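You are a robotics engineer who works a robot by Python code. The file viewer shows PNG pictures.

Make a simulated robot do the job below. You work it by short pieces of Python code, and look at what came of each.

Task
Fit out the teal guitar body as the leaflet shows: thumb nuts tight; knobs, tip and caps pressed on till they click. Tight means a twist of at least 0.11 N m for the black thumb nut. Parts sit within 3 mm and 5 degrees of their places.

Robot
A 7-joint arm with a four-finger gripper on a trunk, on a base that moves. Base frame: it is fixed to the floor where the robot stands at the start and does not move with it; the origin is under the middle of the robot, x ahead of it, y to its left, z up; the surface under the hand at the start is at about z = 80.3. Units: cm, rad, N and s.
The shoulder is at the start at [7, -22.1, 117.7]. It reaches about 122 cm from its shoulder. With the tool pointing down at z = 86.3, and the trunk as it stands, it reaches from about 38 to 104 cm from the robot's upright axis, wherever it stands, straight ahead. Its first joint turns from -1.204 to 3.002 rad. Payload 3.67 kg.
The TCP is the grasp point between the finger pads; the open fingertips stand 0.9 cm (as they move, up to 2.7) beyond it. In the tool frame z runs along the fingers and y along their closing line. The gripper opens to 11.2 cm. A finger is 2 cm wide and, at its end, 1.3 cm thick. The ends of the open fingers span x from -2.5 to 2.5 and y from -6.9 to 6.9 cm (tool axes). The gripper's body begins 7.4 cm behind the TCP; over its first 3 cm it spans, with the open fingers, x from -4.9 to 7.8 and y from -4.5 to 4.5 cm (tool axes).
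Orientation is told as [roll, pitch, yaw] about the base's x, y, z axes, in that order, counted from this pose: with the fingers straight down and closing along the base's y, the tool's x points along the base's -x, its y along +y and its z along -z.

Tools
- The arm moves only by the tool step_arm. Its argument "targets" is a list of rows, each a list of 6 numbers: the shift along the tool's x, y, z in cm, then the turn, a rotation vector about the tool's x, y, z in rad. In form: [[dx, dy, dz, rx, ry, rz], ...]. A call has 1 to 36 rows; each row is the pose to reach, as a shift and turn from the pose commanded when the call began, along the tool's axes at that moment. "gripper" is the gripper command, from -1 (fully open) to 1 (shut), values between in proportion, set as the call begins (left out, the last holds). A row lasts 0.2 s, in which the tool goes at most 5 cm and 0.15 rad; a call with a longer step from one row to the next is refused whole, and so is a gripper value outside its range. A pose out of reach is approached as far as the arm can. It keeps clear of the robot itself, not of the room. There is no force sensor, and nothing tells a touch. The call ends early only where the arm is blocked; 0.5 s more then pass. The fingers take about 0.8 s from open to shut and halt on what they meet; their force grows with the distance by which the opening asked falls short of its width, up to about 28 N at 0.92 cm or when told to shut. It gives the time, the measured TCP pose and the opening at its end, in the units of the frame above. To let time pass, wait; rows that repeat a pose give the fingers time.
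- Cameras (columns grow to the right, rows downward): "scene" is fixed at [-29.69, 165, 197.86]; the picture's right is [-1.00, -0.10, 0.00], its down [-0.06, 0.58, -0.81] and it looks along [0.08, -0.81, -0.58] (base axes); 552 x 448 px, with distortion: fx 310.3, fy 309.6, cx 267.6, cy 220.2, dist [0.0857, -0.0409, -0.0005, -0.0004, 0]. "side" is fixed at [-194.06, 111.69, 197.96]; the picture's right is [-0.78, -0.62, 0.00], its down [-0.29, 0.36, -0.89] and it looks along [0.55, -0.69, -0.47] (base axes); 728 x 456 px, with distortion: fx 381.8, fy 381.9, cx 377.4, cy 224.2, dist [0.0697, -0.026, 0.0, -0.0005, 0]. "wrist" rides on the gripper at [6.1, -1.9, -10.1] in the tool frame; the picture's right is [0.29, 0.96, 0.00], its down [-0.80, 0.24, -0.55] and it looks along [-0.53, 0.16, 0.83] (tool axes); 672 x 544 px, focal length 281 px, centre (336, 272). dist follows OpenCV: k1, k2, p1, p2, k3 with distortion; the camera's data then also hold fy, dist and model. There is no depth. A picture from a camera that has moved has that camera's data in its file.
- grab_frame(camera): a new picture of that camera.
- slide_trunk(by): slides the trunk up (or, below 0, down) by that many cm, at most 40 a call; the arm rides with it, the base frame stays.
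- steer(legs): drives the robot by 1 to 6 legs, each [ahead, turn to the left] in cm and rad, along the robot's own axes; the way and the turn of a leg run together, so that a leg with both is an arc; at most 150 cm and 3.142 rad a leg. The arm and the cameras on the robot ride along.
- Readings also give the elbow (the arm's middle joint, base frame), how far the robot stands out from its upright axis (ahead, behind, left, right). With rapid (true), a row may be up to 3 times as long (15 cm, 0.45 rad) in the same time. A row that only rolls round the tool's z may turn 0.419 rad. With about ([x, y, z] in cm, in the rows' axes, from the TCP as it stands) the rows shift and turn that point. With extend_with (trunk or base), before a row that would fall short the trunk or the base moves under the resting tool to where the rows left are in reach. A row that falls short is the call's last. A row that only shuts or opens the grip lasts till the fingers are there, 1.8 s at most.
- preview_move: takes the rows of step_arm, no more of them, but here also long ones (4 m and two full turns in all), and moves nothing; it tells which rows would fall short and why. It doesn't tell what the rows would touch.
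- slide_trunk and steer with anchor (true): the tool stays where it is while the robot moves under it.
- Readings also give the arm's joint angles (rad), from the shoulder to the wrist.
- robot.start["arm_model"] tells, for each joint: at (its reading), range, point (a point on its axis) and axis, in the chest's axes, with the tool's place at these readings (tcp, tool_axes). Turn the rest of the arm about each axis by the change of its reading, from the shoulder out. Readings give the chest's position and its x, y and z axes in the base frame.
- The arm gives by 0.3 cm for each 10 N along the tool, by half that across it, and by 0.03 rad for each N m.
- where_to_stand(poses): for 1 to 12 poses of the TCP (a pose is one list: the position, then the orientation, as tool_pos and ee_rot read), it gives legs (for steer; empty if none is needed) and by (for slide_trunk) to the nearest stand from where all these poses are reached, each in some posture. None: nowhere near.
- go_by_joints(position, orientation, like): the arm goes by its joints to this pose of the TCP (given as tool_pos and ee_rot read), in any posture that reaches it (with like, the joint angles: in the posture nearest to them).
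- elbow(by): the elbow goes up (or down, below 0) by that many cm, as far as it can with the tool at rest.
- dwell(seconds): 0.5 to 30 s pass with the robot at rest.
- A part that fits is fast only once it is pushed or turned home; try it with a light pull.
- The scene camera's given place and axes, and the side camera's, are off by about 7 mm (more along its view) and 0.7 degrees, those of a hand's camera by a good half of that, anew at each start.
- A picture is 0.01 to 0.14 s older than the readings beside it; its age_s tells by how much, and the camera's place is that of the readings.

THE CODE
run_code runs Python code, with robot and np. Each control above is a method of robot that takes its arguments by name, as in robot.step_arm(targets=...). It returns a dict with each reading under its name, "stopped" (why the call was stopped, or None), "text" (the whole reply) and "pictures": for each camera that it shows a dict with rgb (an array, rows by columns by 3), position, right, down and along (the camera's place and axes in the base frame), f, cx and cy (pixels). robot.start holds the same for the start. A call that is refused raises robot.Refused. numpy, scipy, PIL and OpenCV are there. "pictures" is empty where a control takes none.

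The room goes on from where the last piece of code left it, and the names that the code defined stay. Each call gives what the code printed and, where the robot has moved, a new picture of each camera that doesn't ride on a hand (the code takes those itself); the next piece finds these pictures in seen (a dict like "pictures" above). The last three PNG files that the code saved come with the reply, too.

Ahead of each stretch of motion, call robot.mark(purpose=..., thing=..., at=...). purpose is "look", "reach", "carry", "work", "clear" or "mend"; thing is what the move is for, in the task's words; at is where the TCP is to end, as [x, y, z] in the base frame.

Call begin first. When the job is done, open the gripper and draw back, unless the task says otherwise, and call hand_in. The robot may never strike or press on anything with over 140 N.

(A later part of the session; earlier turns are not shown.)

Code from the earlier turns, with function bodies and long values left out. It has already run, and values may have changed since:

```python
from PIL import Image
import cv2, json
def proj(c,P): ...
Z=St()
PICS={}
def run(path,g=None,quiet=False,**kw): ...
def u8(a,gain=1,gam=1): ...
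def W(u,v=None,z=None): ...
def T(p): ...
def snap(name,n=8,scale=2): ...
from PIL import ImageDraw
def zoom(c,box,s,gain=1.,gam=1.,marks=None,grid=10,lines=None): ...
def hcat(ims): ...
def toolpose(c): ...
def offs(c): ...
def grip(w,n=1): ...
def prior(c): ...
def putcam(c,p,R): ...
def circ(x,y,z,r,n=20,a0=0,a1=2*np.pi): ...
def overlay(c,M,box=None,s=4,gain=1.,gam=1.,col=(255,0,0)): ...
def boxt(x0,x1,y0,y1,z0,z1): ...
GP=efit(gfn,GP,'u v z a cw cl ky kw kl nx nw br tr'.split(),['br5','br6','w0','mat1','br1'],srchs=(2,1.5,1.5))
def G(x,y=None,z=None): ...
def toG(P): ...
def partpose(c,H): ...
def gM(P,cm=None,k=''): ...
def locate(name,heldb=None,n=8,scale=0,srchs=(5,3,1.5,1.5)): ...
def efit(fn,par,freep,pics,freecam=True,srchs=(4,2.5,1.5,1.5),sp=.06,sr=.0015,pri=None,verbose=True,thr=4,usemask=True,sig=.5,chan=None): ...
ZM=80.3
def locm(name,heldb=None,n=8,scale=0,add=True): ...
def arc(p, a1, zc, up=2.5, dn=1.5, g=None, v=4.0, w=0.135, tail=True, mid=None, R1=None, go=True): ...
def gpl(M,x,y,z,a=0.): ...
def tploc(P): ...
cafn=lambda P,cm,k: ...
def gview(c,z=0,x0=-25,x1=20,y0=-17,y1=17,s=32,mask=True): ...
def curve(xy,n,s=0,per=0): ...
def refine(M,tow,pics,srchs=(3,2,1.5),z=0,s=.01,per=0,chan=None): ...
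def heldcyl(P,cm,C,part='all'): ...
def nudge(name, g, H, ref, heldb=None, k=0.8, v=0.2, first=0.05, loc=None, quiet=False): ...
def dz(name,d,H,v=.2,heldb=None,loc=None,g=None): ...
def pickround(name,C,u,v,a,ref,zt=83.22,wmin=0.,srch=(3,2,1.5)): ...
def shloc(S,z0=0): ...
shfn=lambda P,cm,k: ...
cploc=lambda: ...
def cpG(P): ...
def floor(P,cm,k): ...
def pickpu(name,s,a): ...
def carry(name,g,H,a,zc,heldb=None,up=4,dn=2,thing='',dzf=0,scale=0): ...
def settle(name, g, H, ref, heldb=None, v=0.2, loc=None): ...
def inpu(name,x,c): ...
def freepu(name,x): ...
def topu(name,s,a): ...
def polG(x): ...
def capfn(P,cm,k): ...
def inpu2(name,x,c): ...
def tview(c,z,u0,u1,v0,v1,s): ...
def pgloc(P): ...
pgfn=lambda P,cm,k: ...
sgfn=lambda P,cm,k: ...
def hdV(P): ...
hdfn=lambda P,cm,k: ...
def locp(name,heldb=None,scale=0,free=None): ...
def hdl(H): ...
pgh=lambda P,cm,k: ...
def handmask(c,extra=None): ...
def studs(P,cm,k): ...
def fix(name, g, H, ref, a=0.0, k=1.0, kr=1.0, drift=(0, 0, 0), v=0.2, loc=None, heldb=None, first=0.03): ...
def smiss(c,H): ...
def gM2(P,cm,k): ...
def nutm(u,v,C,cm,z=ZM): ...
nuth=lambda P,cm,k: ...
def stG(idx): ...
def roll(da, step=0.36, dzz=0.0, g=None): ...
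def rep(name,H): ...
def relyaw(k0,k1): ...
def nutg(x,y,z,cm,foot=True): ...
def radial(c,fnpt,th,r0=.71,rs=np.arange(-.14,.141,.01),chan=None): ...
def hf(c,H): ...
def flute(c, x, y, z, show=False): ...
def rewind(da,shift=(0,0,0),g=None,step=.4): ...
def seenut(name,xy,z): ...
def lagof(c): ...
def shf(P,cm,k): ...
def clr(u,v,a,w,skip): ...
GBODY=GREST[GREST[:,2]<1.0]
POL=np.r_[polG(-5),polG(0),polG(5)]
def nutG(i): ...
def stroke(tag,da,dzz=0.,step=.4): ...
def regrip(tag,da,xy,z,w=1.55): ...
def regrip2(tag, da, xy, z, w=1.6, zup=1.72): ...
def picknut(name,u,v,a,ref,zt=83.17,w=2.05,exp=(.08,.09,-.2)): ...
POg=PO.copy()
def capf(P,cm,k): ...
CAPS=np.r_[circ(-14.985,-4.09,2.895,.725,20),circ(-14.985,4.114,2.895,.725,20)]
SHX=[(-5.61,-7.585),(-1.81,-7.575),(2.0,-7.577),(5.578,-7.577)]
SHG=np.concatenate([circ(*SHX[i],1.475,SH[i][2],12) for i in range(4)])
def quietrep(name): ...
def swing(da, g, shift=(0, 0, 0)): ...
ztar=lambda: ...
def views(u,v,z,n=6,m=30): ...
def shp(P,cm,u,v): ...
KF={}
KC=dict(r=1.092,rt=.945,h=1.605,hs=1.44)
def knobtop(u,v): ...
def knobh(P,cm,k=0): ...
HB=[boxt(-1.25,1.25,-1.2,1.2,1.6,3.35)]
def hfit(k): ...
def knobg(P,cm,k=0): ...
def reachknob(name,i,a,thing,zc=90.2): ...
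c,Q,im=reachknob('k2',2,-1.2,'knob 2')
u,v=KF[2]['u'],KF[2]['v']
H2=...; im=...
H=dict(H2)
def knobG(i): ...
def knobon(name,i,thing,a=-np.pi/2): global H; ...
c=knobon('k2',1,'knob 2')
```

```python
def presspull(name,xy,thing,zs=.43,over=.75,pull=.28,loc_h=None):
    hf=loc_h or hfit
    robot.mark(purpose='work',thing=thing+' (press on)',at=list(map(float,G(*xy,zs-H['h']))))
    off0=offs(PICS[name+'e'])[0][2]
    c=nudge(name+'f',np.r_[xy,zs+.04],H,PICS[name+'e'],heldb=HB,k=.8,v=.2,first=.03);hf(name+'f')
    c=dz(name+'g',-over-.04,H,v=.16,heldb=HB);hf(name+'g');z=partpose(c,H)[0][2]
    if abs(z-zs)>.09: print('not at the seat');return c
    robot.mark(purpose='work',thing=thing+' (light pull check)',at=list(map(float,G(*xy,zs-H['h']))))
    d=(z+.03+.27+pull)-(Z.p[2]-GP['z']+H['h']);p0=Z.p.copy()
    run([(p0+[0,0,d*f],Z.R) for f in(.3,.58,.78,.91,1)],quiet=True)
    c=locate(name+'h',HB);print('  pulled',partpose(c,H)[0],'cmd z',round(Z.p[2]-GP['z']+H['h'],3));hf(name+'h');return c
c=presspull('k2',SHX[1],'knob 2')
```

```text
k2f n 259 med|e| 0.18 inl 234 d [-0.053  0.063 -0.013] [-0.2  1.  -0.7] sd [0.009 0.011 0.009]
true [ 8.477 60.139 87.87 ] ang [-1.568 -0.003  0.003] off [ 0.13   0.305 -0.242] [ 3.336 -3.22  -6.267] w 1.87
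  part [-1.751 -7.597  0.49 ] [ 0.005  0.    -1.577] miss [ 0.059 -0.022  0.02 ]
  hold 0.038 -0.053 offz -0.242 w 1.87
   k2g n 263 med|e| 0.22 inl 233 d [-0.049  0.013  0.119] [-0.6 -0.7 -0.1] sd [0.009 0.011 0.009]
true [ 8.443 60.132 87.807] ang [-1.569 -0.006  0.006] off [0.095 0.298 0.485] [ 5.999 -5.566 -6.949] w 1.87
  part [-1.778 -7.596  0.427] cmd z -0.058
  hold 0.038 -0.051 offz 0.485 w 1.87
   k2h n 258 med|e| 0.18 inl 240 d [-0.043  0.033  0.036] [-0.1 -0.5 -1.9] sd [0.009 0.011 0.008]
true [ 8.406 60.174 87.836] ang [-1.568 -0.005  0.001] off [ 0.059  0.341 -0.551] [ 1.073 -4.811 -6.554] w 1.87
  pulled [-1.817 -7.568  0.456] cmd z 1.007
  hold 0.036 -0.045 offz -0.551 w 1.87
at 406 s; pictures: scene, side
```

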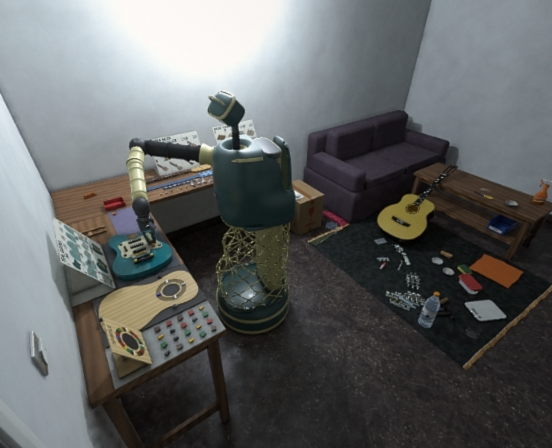

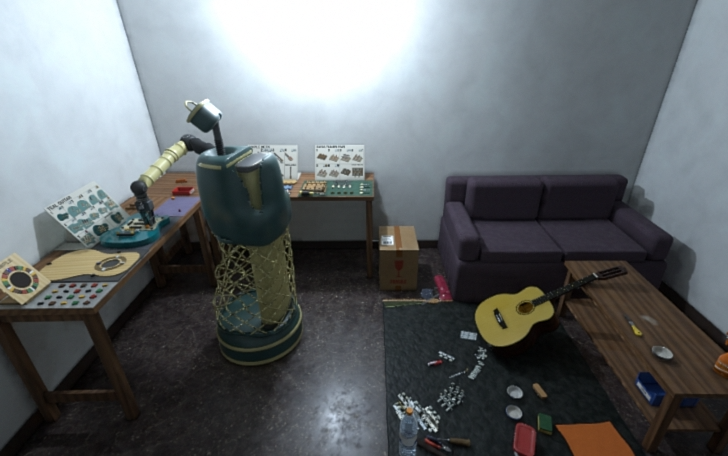

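```python
robot.mark(purpose='clear',thing='knob 2',at=list(map(float,Z.p+[0,0,3])))
grip(2.7);c=locate('k2i',HB);sb=relyaw('k2h','k2i');print('spring-back',sb)
H=None
if sb[0][2]>.17:
    c,Q,im=reachknob('k3',3,-1.57,'knob 3')
    u,v=KF[3]['u'],KF[3]['v']
    if np.hypot(Q['u']-u,Q['v']-v)<.12:
        c,H=picknut('k3',Q['u'],Q['v'],-1.57,'k3a',zt=83.58,w=2.7,exp=(.14,.06,-.2))
    if H:
        H2=efit(knobh,H,['x','y'],['k3c'],freecam=False,srchs=(3,2,1.5,1),usemask=False,thr=2)
        im=hcat([im,overlay(c,knobh(H2,c),box=(305,195,380,275),s=8,gain=1.5,gam=.7)])
    im.save('a.png')
```

```text
t 407.6 pos [52.35 30.88 87.97] rot [0.002, -0.003, -0.893] w 2.76 | err [ 0.36   0.111 -0.417] [-0.001 -0.003 -0.004] stopped None
   k2i n 257 med|e| 0.19 inl 236 d [ 0.025 -0.009  0.043] [-1.  -0.9 -0.7] sd [0.009 0.011 0.009]
true [ 8.486 60.222 88.061] ang [-1.569 -0.005  0.001] off [ 0.139  0.389 -0.326] [ 1.368 -5.4   -6.93 ] w 2.76
spring-back (array([0.08 , 0.048, 0.225]), array([ 0.3, -0.6, -0.4]))
t 411.5 pos [92.29 -1.8  85.05] rot [0.006, -0.001, -0.904] w 2.76 | err [ 0.166 -0.102 -0.35 ] [ 0.003 -0.005 -0.007] stopped None
   mat n 284 med 0.12 d [-0.116 -0.076  0.078] [-1.7 -1.3 -0.1] sd [0.008 0.007 0.004]
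true [58.827 70.951 85.097] ang [-1.576 -0.002  0.004] off [ 0.075 -0.028 -0.303] [ 4.385 -2.142 -6.488] w 2.76
u=58.825(0.007) v=71.059(0.007)
   k3a n 41 med|e| 0.22 inl 34
t 412.7 pos [92.38 -1.82 83.58] rot [0.006, -0.001, -0.904] w 2.76 | err [ 0.232 -0.189 -0.246] [ 0.003 -0.005 -0.007] stopped None
   mat n 275 med 0.1 d [-0.073 -0.134 -0.006] [-1.4 -0.2  0.2] sd [0.008 0.006 0.003]
true [58.941 70.949 83.638] ang [-1.577 -0.002  0.004] off [ 0.226 -0.09  -0.189] [ 3.993 -2.477 -6.574] w 2.76
in tool [0.124 0.096 3.338]
t 413.9 pos [92.28 -1.79 83.72] rot [0.006, 0.001, -0.904] w 1.92 | err [ 0.132 -0.159 -0.106] [ 0.005 -0.004 -0.007] stopped None
   mat n 284 med 0.1 d [-0.062 -0.098 -0.079] [-1.9 -1.1  0.4] sd [0.007 0.006 0.003]
true [58.94  70.947 83.695] ang [-1.577 -0.002  0.004] off [ 0.225 -0.092 -0.131] [ 4.069 -1.773 -6.527] w 1.92
{'x': 0.015, 'y': 0.0, 'h': np.float64(-3.3948079454693527), 'rx': 0, 'ry': 0, 'rz': 0}
x=0.003(0.010) y=-0.028(0.008)
   k3c n 35 med|e| 0.29 inl 32
at 414 s; pictures: scene, side, a.png
```

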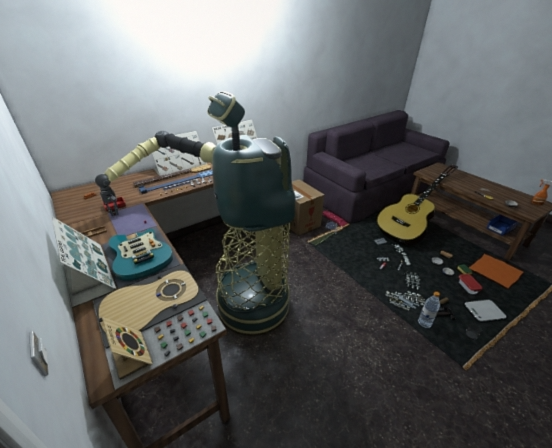

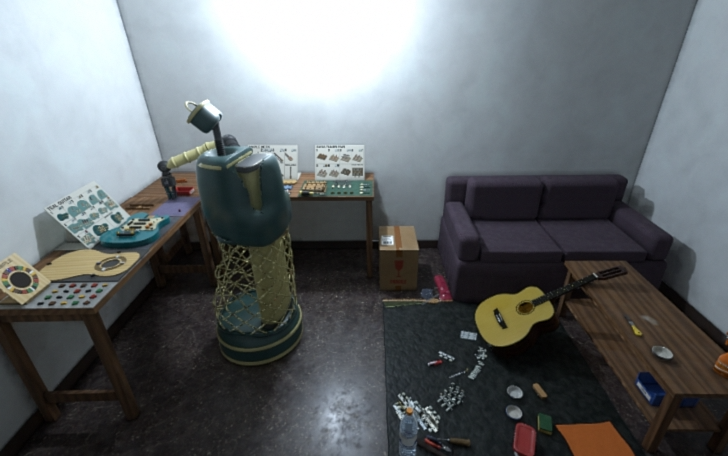

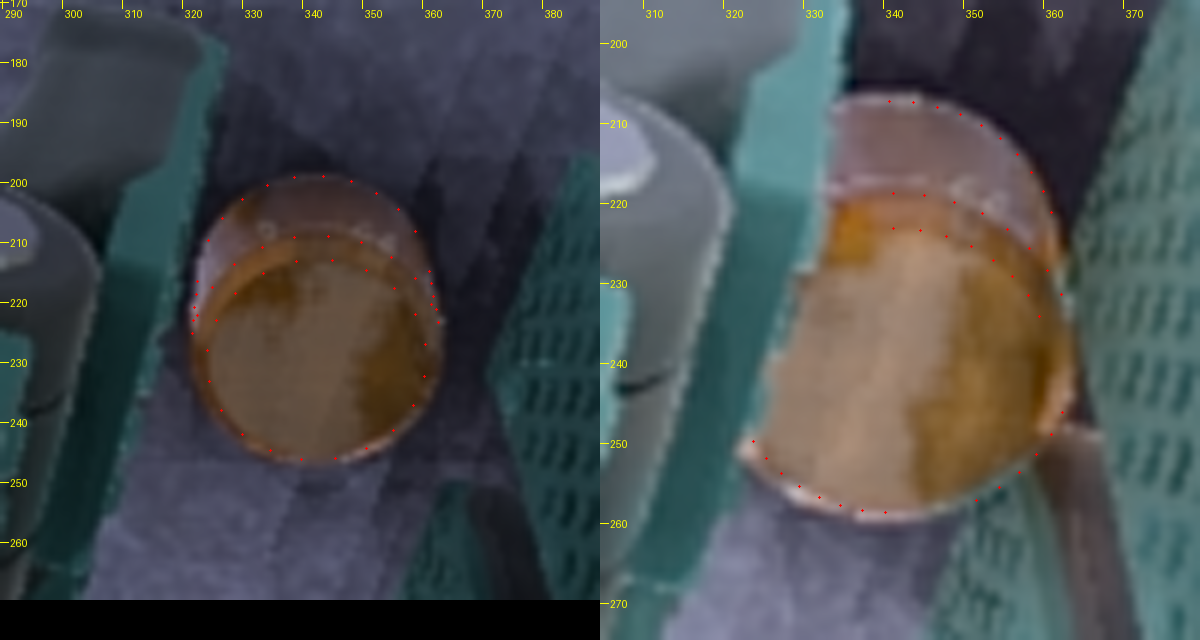

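```python
H=dict(H2);H['x']=.012;H['h']=-3.375;H['y']=-.038
HB=[boxt(-1.25,1.25,-1.2,1.2,1.7,3.45)]
GM=np.r_[GBODY,SHG[36:],POL,nutG(0),nutG(1),nutG(2),nutG(3),CAPS,POg]
c=knobon('k3',2,'knob 3')
overlay(c,np.r_[gM(None),gpl(knobG(0),0,0,0),gpl(knobG(1),0,0,0),knobh(H,c)],box=(0,0,672,400),s=2).save('a.png')
```

```text
t 417.8 pos [54.72 28.03 89.48] rot [0.002, -0.001, -0.895] w 1.92 | err [ 0.325  0.202 -0.427] [ 0.    -0.002 -0.006] stopped None
   k3d n 258 med|e| 0.16 inl 245 d [-0.092  0.062  0.04 ] [-1.6 -1.3 -1. ] sd [0.011 0.014 0.009]
true [12.127 60.311 89.517] ang [-1.568 -0.002 -0.001] off [-0.019  0.431 -0.389] [-0.875 -2.505 -6.311] w 1.92
  part [ 1.91  -7.468  1.91 ] [ 0.001 -0.003 -1.577] miss [-0.09   0.109 -0.09 ]
  hold 0.028 -0.05 offz -0.389 w 1.92
   k3d2 n 255 med|e| 0.16 inl 237 d [-0.082  0.076  0.01 ] [-1.3 -1.5 -0.4] sd [0.011 0.014 0.009]
true [12.253 60.194 89.482] ang [-1.569 -0.003 -0.   ] off [ 0.025  0.405 -0.195] [-0.458 -2.705 -7.13 ] w 1.92
  part [ 2.03  -7.585  1.875] [ 0.002 -0.003 -1.578] miss [ 0.03  -0.008  0.195]
   k3e n 242 med|e| 0.16 inl 226 d [-0.083  0.13   0.04 ] [-0.7 -1.6  0.5] sd [0.01  0.014 0.008]
true [12.195 60.218 88.644] ang [-1.568 -0.003 -0.001] off [-0.009  0.423 -0.208] [-0.562 -3.351 -6.497] w 1.92
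  part [ 1.974 -7.56   1.037] [ 0.002 -0.003 -1.577] miss [-0.026  0.017 -0.013]
  hold 0.038 -0.053 offz -0.208 w 1.92
at 420 s; pictures: scene, side, a.png
```

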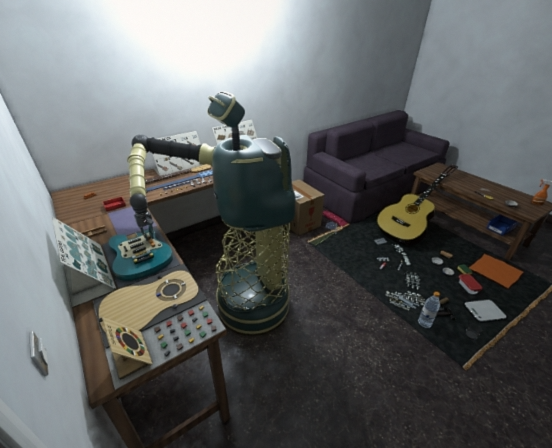

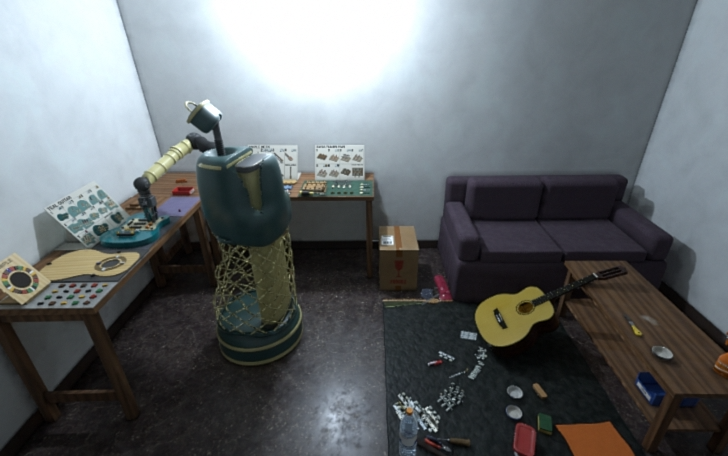

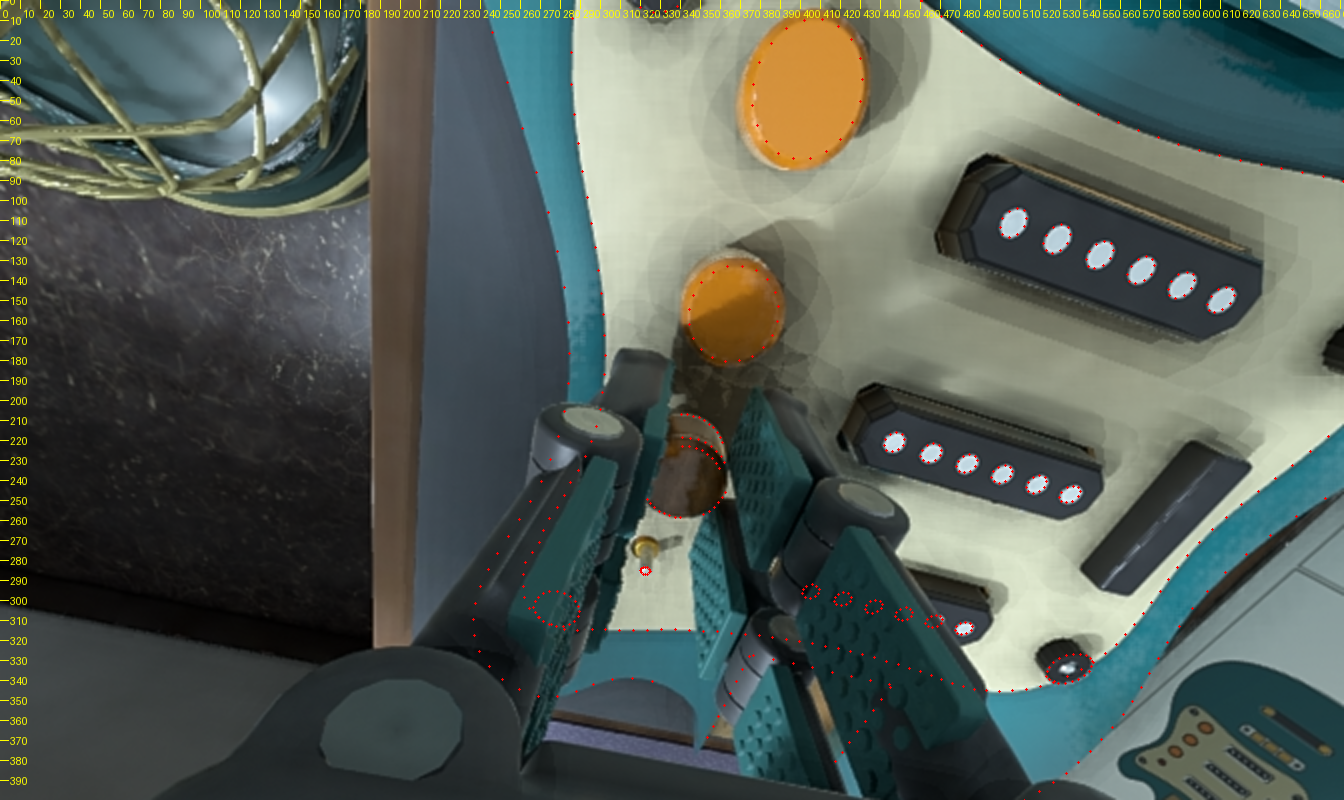

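```python
c=presspull('k3',SHX[2],'knob 3',over=.8,pull=.26)
P=dict(u=37.5,v=56.67,r=.62,rt=.4,h=1.8,hs=1.5)
ks=['tpc','n1a','p1c','br3','p2c','p1a','n3m2','n3m1']
hcat([overlay(PICS[k],shp(P,PICS[k],P['u'],P['v']),s=3) for k in ks]).save('a.png')
```

```text
k3f n 238 med|e| 0.19 inl 220 d [-0.02   0.071  0.036] [-1.6 -1.5 -0.5] sd [0.01  0.013 0.008]
true [12.237 60.202 88.051] ang [-1.568 -0.005 -0.   ] off [ 0.013  0.42  -0.234] [-0.032 -4.825 -6.306] w 1.92
  part [ 2.021 -7.575  0.444] [ 0.004 -0.004 -1.577] miss [ 0.021  0.002 -0.026]
  hold 0.038 -0.056 offz -0.234 w 1.92
   k3g n 240 med|e| 0.16 inl 219 d [-0.063  0.054 -0.039] [-2.2 -1.8 -0.4] sd [0.01  0.014 0.008]
true [12.243 60.151 88.019] ang [-1.569 -0.001  0.006] off [0.019 0.369 0.574] [ 5.972 -1.09  -7.675] w 1.92
  part [ 2.014 -7.606  0.412] cmd z -0.162
  hold 0.041 -0.058 offz 0.574 w 1.92
   k3h n 231 med|e| 0.14 inl 216 d [-0.035  0.018 -0.012] [-0.7 -1.9  0.4] sd [0.01  0.013 0.008]
true [12.282 60.145 88.048] ang [-1.568 -0.003 -0.001] off [ 0.058  0.363 -0.531] [-0.695 -3.051 -6.671] w 1.92
  pulled [ 2.06  -7.635  0.441] cmd z 0.972
  hold 0.046 -0.058 offz -0.531 w 1.92
at 425 s; pictures: scene, side, a.png
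```

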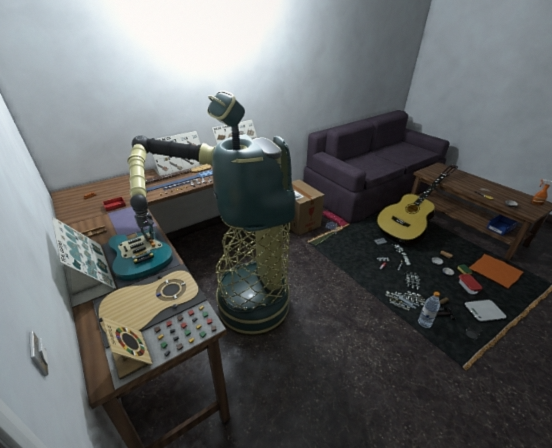

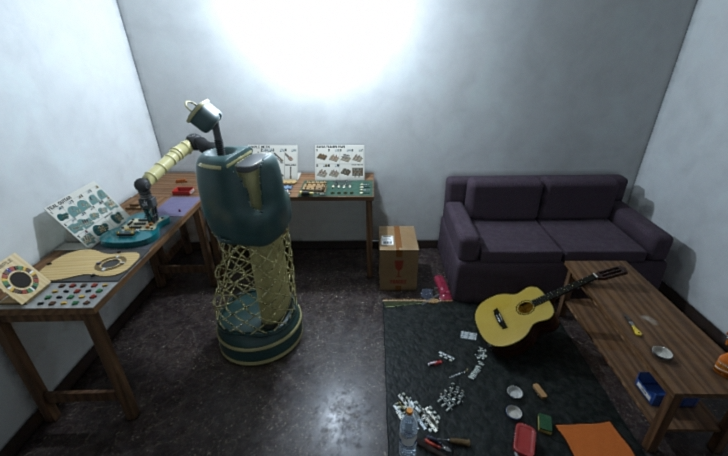

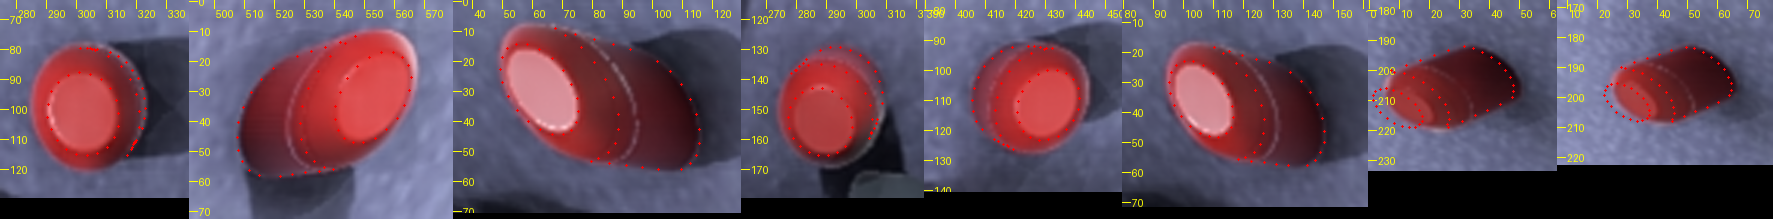

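```python
def sideprof(k,u,v,r,z0,z1,half=.7):
    c=PICS[k];d=T(c['position'])[:2]-[u,v];ph=np.arctan2(d[1],d[0]);zs=np.arange(z0,z1,.01);an=ph+np.linspace(-half,half,60)
    A,Zz=np.meshgrid(an,zs[::-1]);P=W(np.c_[u+r*np.cos(A.ravel()),v+r*np.sin(A.ravel()),ZM+Zz.ravel()]);uv=proj(c,P).reshape(A.shape+(2,)).astype(np.float32)
    im=cv2.remap(c['f32'].astype(np.float32),uv[...,0],uv[...,1],cv2.INTER_CUBIC)
    I=Image.fromarray(u8(cv2.resize(im,None,fx=4,fy=3,interpolation=cv2.INTER_CUBIC),1.6,.7));dr=ImageDraw.Draw(I)
    for z in np.arange(0,z1,.1): y=(z1-z)*300;dr.line([(0,y),(8,y)],fill=(255,255,0));dr.text((10,y-5),f'{z:.1f}',fill=(255,255,0))
    return I
P=dict(u=37.5,v=56.67,r=.64,rt=.4,h=1.7,hs=1.3)
ks=['tpc','n1a','p1c','br3','p2c','p1a','n3m2','n3m1']
def tipm(P,cm,u,v):
    M=shp(P,cm,u,v);return np.r_[M[:20],M[30:]]
TP=efit(lambda P,cm,k:tipm(P,cm,P['u'],P['v']),P,['u','v','r','rt','h'],ks,freecam=False,srchs=(4,2.5,1.5,1.5),usemask=True,pri={k:.2 for k in P})
hcat([sideprof('n2c',KF[2]['u'],KF[2]['v'],1.096,-.1,1.7),sideprof('n1b',KF[1]['u'],KF[1]['v'],1.096,-.1,1.7),sideprof('tpa',KF[1]['u'],KF[1]['v'],1.096,-.1,1.7),sideprof('p1c',TP['u'],TP['v'],TP['r'],-.1,1.7),sideprof('n1a',TP['u'],TP['v'],TP['r'],-.1,1.7),sideprof('n3m2',TP['u'],TP['v'],TP['r'],-.1,1.7)]).save('a.png')
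hcat([overlay(PICS[k],shp(TP,PICS[k],TP['u'],TP['v']),s=4) for k in ks[:6]]).save('b.png')
```

```text
u=37.477(0.002) v=56.653(0.002) r=0.643(0.002) rt=0.380(0.002) h=1.735(0.007)
   tpc n 40 med|e| 0.18 inl 35
   n1a n 36 med|e| 0.29 inl 30
   p1c n 39 med|e| 0.68 inl 20
   br3 n 39 med|e| 0.21 inl 35
   p2c n 39 med|e| 0.12 inl 35
   p1a n 39 med|e| 0.57 inl 22
   n3m2 n 24 med|e| 0.83 inl 11
   n3m1 n 39 med|e| 0.82 inl 15
at 425 s; pictures: a.png, b.png
```

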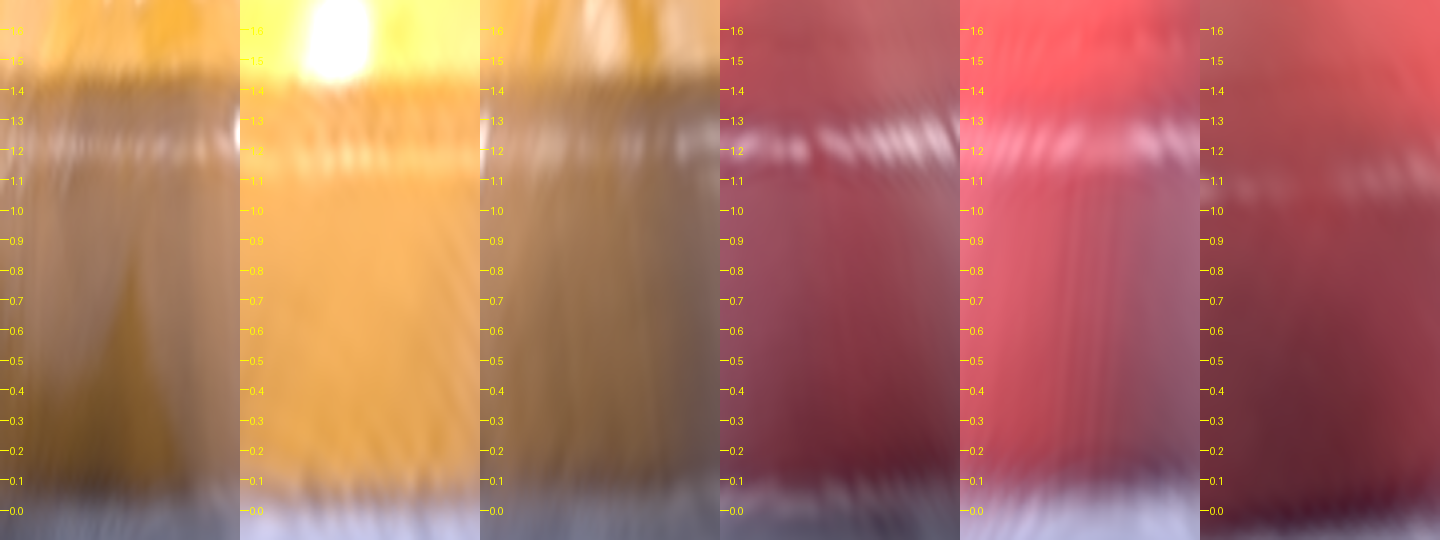

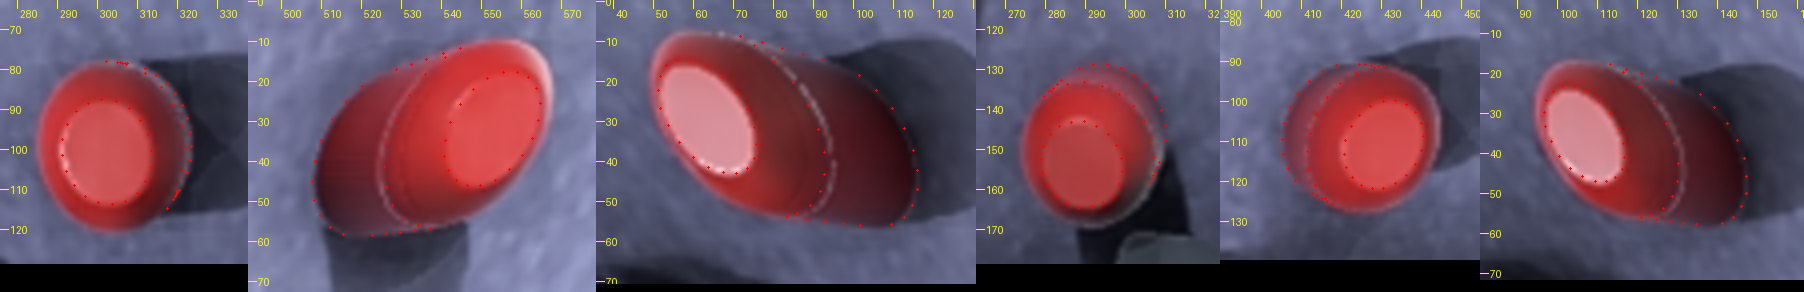

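```python
for k in ['c1c','c1d','c1e','c1f','c1g','c1h','c1i','c1j','c2c','c2d','c2e','c2f','c2g','c2h','c2i','k1c','k1f','k1g','k1h','k1i','k1j','k1k','k1l','k2e','k2f','k2g','k2h','k2i','k3e','k3f','k3g','k3h']:
    c=PICS[k];p=toolpose(c)[0];print(k,toG(p),'offz',round(offs(c)[0][2],3),'w',c['read']['width'])
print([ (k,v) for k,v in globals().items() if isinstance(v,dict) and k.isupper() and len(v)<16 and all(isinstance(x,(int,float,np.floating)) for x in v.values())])
```

```text
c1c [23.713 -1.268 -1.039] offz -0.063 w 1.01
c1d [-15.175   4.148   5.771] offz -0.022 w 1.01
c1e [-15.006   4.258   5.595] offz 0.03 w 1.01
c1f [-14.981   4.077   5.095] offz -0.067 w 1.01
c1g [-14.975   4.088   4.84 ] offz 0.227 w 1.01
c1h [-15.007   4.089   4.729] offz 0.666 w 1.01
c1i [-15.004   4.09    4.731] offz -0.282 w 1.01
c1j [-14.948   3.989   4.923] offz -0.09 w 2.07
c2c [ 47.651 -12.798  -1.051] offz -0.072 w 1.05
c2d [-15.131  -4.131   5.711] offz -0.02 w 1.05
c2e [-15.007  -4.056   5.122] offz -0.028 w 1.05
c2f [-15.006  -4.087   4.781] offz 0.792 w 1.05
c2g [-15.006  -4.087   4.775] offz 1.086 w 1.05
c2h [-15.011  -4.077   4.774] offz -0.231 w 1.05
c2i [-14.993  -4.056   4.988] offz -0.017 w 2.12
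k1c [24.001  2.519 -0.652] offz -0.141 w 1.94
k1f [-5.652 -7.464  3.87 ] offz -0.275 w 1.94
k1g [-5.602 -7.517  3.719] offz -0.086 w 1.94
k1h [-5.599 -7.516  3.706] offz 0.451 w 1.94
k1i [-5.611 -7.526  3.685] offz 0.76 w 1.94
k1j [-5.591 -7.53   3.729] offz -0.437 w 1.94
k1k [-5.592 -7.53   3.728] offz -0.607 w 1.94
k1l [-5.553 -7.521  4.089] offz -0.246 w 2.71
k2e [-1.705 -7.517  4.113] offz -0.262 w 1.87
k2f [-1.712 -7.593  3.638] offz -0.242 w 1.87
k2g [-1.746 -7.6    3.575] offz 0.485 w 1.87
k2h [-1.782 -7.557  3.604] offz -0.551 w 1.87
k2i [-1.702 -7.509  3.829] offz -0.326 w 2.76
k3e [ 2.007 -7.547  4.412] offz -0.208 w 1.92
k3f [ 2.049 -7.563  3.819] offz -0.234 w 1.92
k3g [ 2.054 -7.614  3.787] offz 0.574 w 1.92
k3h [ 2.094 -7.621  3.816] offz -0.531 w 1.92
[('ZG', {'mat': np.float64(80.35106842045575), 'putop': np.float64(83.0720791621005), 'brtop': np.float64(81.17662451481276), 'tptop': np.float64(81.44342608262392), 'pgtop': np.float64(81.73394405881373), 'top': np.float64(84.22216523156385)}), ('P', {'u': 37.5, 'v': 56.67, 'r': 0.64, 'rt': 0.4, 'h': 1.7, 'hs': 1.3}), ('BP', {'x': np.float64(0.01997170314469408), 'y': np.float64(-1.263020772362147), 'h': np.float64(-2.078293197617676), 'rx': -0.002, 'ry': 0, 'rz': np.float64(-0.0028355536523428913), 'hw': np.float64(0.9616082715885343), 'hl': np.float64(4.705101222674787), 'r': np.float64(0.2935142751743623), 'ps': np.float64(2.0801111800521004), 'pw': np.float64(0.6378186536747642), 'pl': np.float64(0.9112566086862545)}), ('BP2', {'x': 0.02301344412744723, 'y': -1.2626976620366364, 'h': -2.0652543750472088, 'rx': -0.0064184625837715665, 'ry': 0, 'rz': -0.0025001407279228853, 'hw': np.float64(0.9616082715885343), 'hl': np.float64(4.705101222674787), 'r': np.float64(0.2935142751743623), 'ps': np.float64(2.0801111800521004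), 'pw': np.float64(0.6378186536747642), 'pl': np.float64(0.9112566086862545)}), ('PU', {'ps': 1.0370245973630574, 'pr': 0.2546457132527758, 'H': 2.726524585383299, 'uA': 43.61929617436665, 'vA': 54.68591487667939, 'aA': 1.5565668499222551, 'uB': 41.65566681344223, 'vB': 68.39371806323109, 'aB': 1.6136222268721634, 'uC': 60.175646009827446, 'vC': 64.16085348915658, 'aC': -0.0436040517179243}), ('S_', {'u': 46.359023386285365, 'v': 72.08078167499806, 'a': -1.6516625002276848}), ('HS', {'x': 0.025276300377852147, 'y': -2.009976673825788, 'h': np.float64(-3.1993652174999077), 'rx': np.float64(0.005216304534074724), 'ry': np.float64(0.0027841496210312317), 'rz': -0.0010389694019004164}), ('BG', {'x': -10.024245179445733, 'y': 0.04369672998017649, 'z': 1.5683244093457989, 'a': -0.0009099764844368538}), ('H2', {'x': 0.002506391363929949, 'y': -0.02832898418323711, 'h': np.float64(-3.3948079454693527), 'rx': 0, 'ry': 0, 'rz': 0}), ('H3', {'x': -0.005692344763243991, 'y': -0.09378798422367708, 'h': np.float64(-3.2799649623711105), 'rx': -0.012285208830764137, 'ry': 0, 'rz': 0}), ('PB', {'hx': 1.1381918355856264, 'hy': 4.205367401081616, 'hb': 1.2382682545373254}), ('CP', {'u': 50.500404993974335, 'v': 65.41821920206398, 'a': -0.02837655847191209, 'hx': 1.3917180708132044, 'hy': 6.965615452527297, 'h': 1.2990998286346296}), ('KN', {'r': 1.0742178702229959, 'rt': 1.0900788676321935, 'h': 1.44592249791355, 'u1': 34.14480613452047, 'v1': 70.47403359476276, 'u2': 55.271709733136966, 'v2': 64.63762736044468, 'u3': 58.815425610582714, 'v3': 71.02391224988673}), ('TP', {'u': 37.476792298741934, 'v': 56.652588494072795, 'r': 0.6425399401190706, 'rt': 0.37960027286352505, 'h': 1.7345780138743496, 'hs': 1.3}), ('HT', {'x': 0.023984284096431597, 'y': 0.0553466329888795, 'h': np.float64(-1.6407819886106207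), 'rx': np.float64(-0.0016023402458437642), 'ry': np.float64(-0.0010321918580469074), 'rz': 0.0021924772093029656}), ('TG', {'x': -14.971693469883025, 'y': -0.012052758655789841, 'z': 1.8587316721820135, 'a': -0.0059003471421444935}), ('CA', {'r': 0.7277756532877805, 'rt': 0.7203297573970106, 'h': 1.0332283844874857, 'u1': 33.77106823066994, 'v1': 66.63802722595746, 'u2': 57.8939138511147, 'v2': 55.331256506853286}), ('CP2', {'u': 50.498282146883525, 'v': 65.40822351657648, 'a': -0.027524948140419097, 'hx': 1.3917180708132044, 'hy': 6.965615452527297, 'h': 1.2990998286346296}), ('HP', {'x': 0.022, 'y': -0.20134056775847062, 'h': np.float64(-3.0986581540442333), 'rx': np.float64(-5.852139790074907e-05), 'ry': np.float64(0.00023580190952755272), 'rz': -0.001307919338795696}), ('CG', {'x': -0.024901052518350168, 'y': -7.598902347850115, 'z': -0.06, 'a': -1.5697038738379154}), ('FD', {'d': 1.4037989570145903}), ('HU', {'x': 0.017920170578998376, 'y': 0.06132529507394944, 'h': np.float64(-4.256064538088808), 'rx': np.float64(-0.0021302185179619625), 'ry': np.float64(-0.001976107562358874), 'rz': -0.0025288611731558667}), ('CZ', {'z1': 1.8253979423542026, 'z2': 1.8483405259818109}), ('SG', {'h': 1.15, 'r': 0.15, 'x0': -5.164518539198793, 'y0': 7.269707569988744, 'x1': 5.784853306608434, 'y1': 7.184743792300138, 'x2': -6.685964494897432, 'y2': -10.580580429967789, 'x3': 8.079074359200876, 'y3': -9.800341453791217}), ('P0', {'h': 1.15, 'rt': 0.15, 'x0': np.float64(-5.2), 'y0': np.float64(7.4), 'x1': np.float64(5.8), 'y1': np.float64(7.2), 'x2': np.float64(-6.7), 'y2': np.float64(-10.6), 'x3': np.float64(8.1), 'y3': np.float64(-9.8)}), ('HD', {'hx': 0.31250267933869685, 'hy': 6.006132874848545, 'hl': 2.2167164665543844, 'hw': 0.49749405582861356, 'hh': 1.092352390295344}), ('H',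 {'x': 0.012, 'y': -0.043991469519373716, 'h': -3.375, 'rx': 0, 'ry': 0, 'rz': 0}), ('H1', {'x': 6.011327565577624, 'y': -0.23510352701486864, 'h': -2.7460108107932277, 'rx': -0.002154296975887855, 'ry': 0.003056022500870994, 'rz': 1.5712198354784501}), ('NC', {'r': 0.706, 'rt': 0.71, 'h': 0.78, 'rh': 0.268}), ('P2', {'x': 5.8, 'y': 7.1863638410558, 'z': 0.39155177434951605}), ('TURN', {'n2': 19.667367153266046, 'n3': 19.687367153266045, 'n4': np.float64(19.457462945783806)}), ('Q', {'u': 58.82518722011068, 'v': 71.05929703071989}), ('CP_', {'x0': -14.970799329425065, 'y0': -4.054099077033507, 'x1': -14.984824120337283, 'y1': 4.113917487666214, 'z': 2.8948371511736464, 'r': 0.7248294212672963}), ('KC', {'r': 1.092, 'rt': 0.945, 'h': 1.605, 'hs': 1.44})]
at 425 s; pictures: none, as the robot has not moved
```

```python
robot.mark(purpose='clear',thing='knob 3',at=list(map(float,Z.p+[0,0,3])))
grip(2.6);c=locate('k3i',HB);sb=relyaw('k3h','k3i');print('spring-back',sb)
H=None
if sb[0][2]>.15:
    u,v=TP['u'],TP['v'];aT=-.8
    robot.mark(purpose='reach',thing='red tip',at=list(map(float,W(u,v,83.45))))
    arc((u-.1,v-.1,85.5),aT,90.2,up=2.4,dn=2)
    c=locm('t1a')
    Q=efit(lambda P,cm,k:tipm(TP,cm,P['u'],P['v']),dict(u=u,v=v),['u','v'],['t1a'],freecam=False,srchs=(2,1.5),pri=dict(u=.05,v=.05))
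    overlay(c,tipm(TP,c,u,v),box=(290,170,390,270),s=6).save('a.png')
```

```text
t 425.4 pos [54.72 27.98 88.14] rot [0.0, 0.0, -0.896] w 2.62 | err [ 0.353  0.275 -0.439] [ 0.     0.    -0.007] stopped None
   k3i n 239 med|e| 0.16 inl 220 d [-0.01   0.006 -0.049] [-1.5 -2.3  0.4] sd [0.01  0.013 0.008]
true [12.222 60.208 88.146] ang [-1.569 -0.003 -0.001] off [-0.003  0.426 -0.433] [-0.598 -2.977 -6.736] w 2.62
spring-back (array([-0.061,  0.063,  0.098]), array([ 0.1,  0.1, -0.1]))
at 425 s; pictures: scene, side
```

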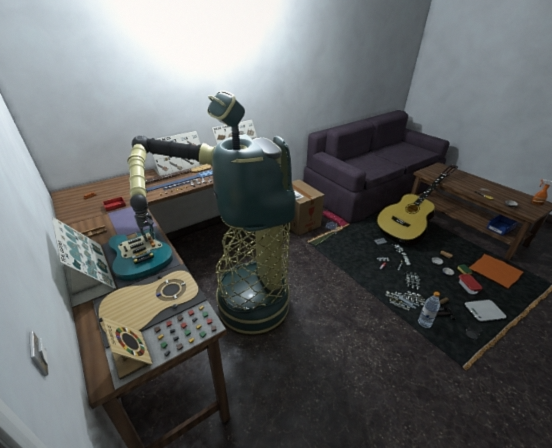

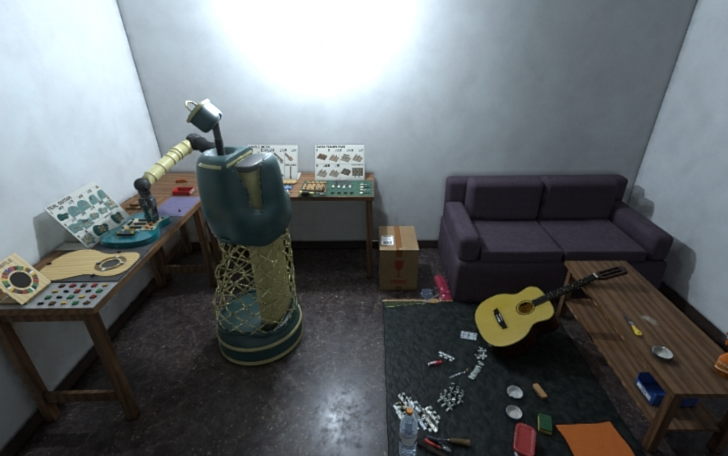

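```python
H=dict(x=.012,y=-.044,h=-3.375,rx=0,ry=0,rz=0)
robot.mark(purpose='work',thing='knob 3 (light pull check)',at=list(map(float,Z.p+[0,0,.3])))
grip(0.);c=locate('k3j',HB);print(partpose(c,H)[0])
c=dz('k3k',.36,H,v=.12,heldb=HB);print(relyaw('k3j','k3k'))
hcat([zoom(PICS[k],(305,195,380,275),7,gain=1.3,gam=.8) for k in['k3j','k3k']]).save('a.png')
```

```text
t 426.5 pos [54.69 27.94 88.15] rot [0.0, 0.0, -0.896] w 1.91 | err [ 0.323  0.235 -0.429] [ 0.     0.    -0.007] stopped None
   k3j n 237 med|e| 0.15 inl 223 d [-0.014  0.002 -0.055] [-1.3 -2.3  0.2] sd [0.01  0.013 0.008]
true [12.232 60.153 88.156] ang [-1.569 -0.003 -0.001] off [ 0.007  0.371 -0.423] [-0.707 -3.031 -7.039] w 1.91
[ 2.009 -7.627  0.549]
   k3k n 236 med|e| 0.15 inl 223 d [-0.063  0.144  0.036] [-1.  -1.7  0.9] sd [0.01  0.014 0.009]
true [12.293 60.139 88.598] ang [-1.568 -0.001 -0.001] off [ 0.069  0.357 -0.341] [-0.766 -1.25  -6.561] w 1.91
  part [ 2.065 -7.642  0.991] cmd z 1.332
(array([ 0.062, -0.014,  0.442]), array([-0.1,  1.8,  0.5]))
at 428 s; pictures: scene, side, a.png
```

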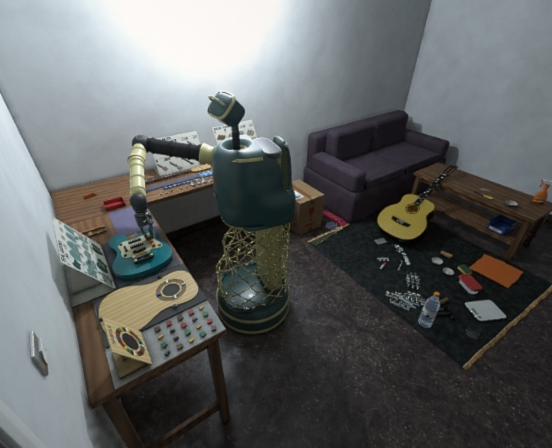

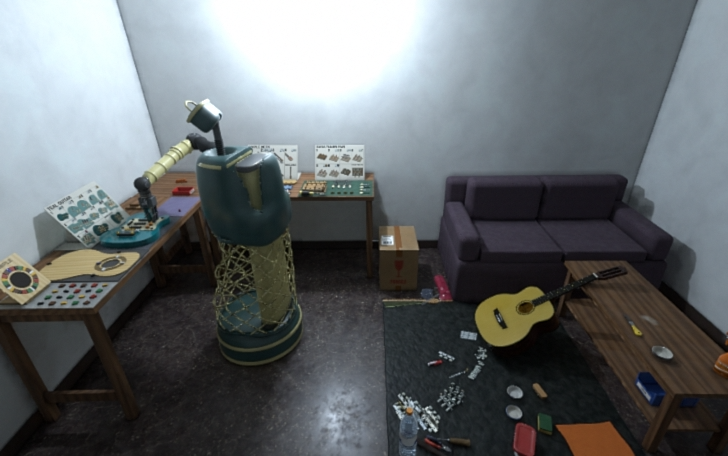

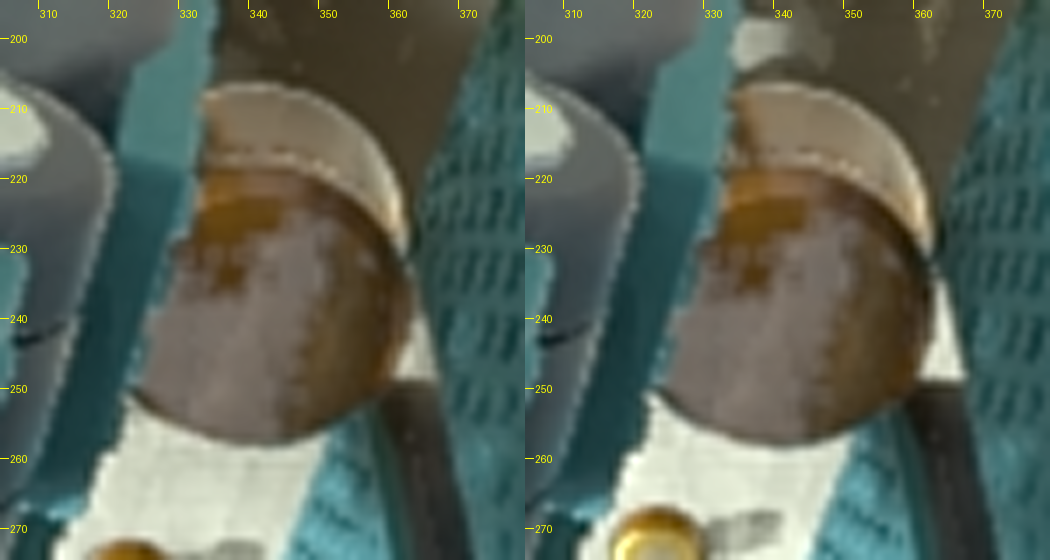

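```python
H=dict(x=.02,y=-.03,h=-3.505,rx=0,ry=0,rz=0);Q=hfit('k3k');H['y']=Q['y']
HB=[boxt(-1.25,1.25,-1.2,1.2,1.8,3.6)]
robot.mark(purpose='mend',thing='knob 3 (came off at the pull; lift clear and press again)',at=list(map(float,G(*SHX[2],.4-H['h']))))
c=nudge('k3l',np.r_[SHX[2],1.62],H,PICS['k3k'],heldb=HB,k=.7,v=.25);hfit('k3l')
c=nudge('k3m',np.r_[SHX[2],.66],H,PICS['k3l'],heldb=HB,k=.8,v=.22);hfit('k3m')
```

```text
hold 0.014 -0.005 offz -0.341 w 1.91
   k3l n 253 med|e| 0.16 inl 233 d [-0.08   0.045  0.007] [-1.4 -1.3  0.1] sd [0.01  0.014 0.009]
true [12.215 60.247 89.308] ang [-1.569 -0.003 -0.001] off [ 0.063  0.415 -0.389] [-1.002 -3.007 -7.129] w 1.91
  part [ 2.032 -7.541  1.572] [ 0.002 -0.003 -1.578] miss [ 0.032  0.036 -0.048]
  hold 0.011 -0.005 offz -0.389 w 1.91
   k3m n 240 med|e| 0.16 inl 230 d [-0.019  0.078  0.073] [-0.4 -1.9  0.3] sd [0.01  0.014 0.008]
true [12.208 60.235 88.482] ang [-1.568 -0.003 -0.001] off [ 0.082  0.431 -0.304] [-1.065 -2.561 -6.583] w 1.91
  part [ 2.024 -7.554  0.745] [ 0.001 -0.003 -1.577] miss [0.024 0.023 0.085]
  hold 0.017 -0.008 offz -0.304 w 1.91
at 431 s; pictures: scene, side
```

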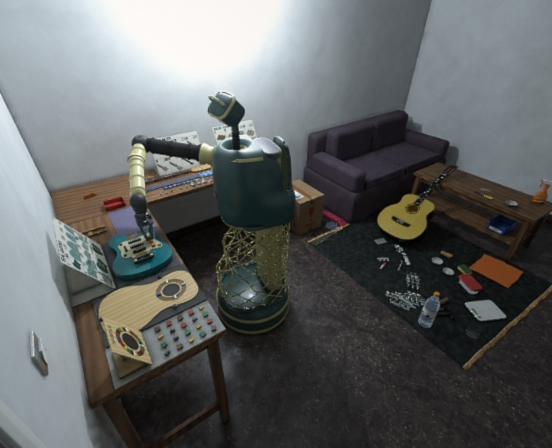

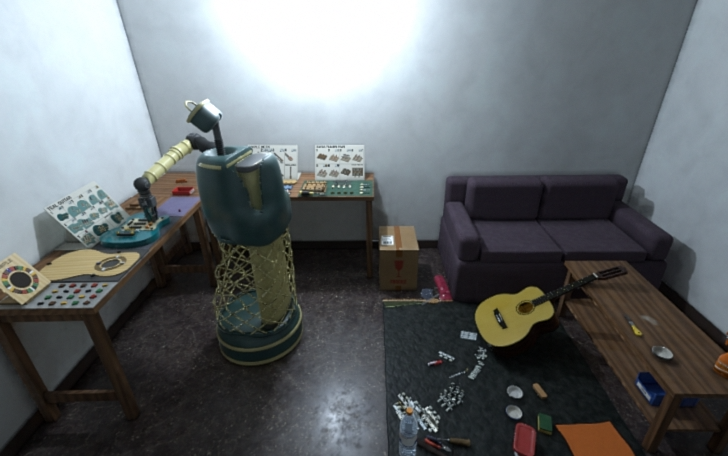

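```python
robot.mark(purpose='work',thing='knob 3 (press on)',at=list(map(float,G(*SHX[2],.4-H['h']))))
def pstep(name,d,hf=None):
    run([(Z.p+[0,0,d],Z.R)],quiet=True)
    c=snap(name,8,0);c['held']=HB;putcam(c,*prior(c));efit(gM,{},[],[name],srchs=(5,3,1.5,1.5),verbose=False)
    q,rv=partpose(c,H);Q=efit(hf or knobh,H,['x','y'],[name],freecam=False,srchs=(1.5,1),usemask=False,thr=2,verbose=False)
    print(name,'part',q,'offz',round(offs(c)[0][2],3),'~N',round((offs(c)[0][2]+.3)/.03,1),'hold',round(Q['x'],3),round(Q['y'],3),'w',c['read']['width']);return c
for i in range(7): c=pstep(f'k3p{i}',-.12)
```

```text
k3p0 part [ 1.972 -7.535  0.636] offz -0.294 ~N 0.2 hold 0.018 -0.008 w 1.91
k3p1 part [ 1.991 -7.542  0.529] offz -0.28 ~N 0.7 hold 0.019 -0.008 w 1.91
k3p2 part [ 1.994 -7.543  0.505] offz -0.185 ~N 3.8 hold 0.019 -0.008 w 1.91
k3p3 part [ 1.995 -7.576  0.395] offz -0.175 ~N 4.2 hold 0.024 -0.008 w 1.91
k3p4 part [ 1.995 -7.577  0.391] offz -0.058 ~N 8.1 hold 0.022 -0.009 w 1.91
k3p5 part [ 1.993 -7.577  0.388] offz 0.059 ~N 12.0 hold 0.023 -0.005 w 1.91
k3p6 part [ 1.995 -7.576  0.391] offz 0.181 ~N 16.0 hold 0.023 -0.006 w 1.91
at 434 s; pictures: scene, side
```

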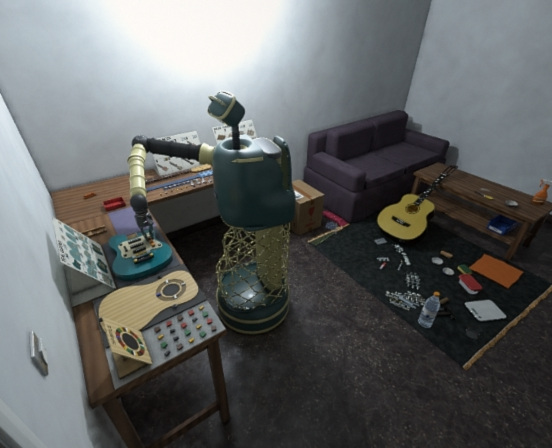

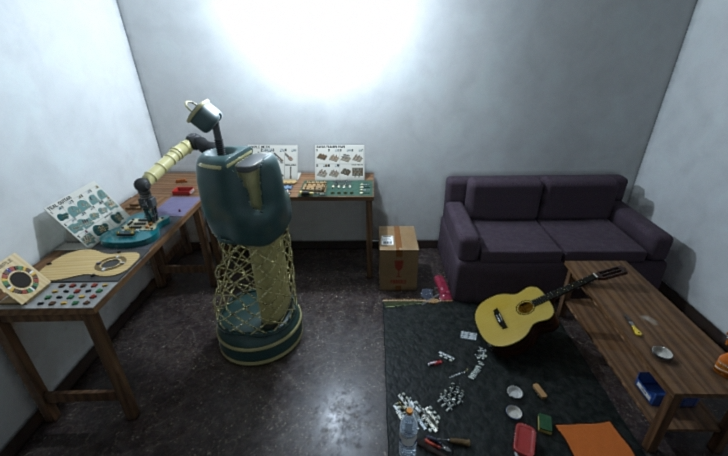

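```python
robot.mark(purpose='work',thing='knob 3 (light pull check)',at=list(map(float,G(*SHX[2],.4-H['h']))))
p0=Z.p.copy();run([(p0+[0,0,d],Z.R) for d in(.25,.45,.58)],quiet=True)
c=pstep('k3q',.1)
```

```text
k3q part [ 2.001 -7.641  0.427] offz -0.463 ~N -5.4 hold 0.02 -0.007 w 1.91
at 435 s; pictures: scene, side
```

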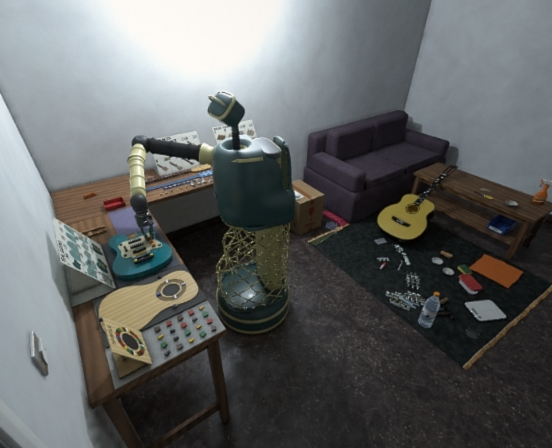

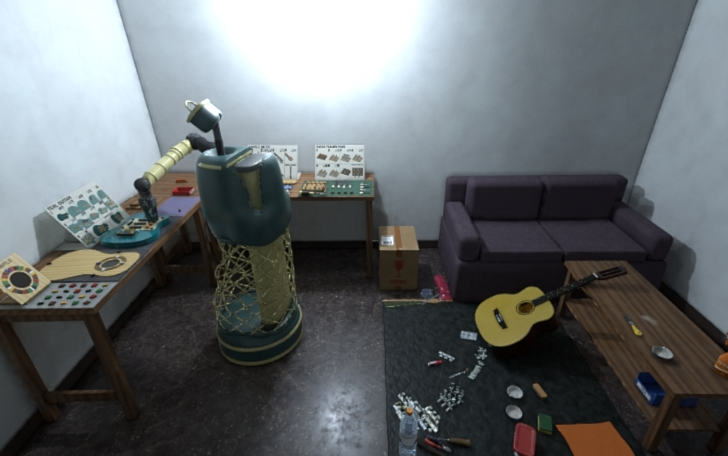

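```python
robot.mark(purpose='clear',thing='knob 3',at=list(map(float,Z.p+[0,0,3])))
grip(2.6);c=locate('k3r',HB);sb=relyaw('k3q','k3r');print('spring-back',sb)
H=None
u,v=TP['u'],TP['v'];aT=-.8
robot.mark(purpose='reach',thing='red tip',at=list(map(float,W(u,v,83.45))))
arc((u-.1,v-.1,85.5),aT,90.2,up=2.4,dn=2)
c=locm('t1a')
Q=efit(lambda P,cm,k:tipm(TP,cm,P['u'],P['v']),dict(u=u,v=v),['u','v'],['t1a'],freecam=False,srchs=(2,1.5),pri=dict(u=.05,v=.05))
overlay(c,tipm(TP,c,u,v),box=(290,170,390,270),s=6).save('a.png')
```

```text
t 435.9 pos [54.58 27.86 88.25] rot [0.0, 0.0, -0.896] w 2.62 | err [ 0.258  0.064 -0.376] [ 0.     0.    -0.007] stopped None
   k3r n 245 med|e| 0.16 inl 223 d [-0.077  0.101  0.021] [-1.8 -1.6  0.4] sd [0.01  0.013 0.008]
true [12.177 60.167 88.267] ang [-1.568 -0.002 -0.001] off [ 0.051  0.363 -0.359] [-0.643 -2.342 -6.311] w 2.62
spring-back (array([-0.008,  0.019,  0.103]), array([0.3, 0.5, 0.2]))
t 438.7 pos [67.83  6.1  85.16] rot [0.001, -0.001, -0.132] w 2.62 | err [ 0.31   0.076 -0.34 ] [ 0.001 -0.001 -0.005] stopped None
   mat n 435 med 0.09 d [ 0.014 -0.061  0.041] [ 0.7 -2.2 -0.5] sd [0.004 0.003 0.004]
true [37.514 56.759 85.165] ang [-0.805 -0.003  0.001] off [ 0.138  0.207 -0.335] [ 3.105 -1.825 -5.144] w 2.62
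u=37.464(0.008) v=56.667(0.010)
   t1a n 40 med|e| 0.46 inl 25
at 439 s; pictures: scene, side, a.png
```

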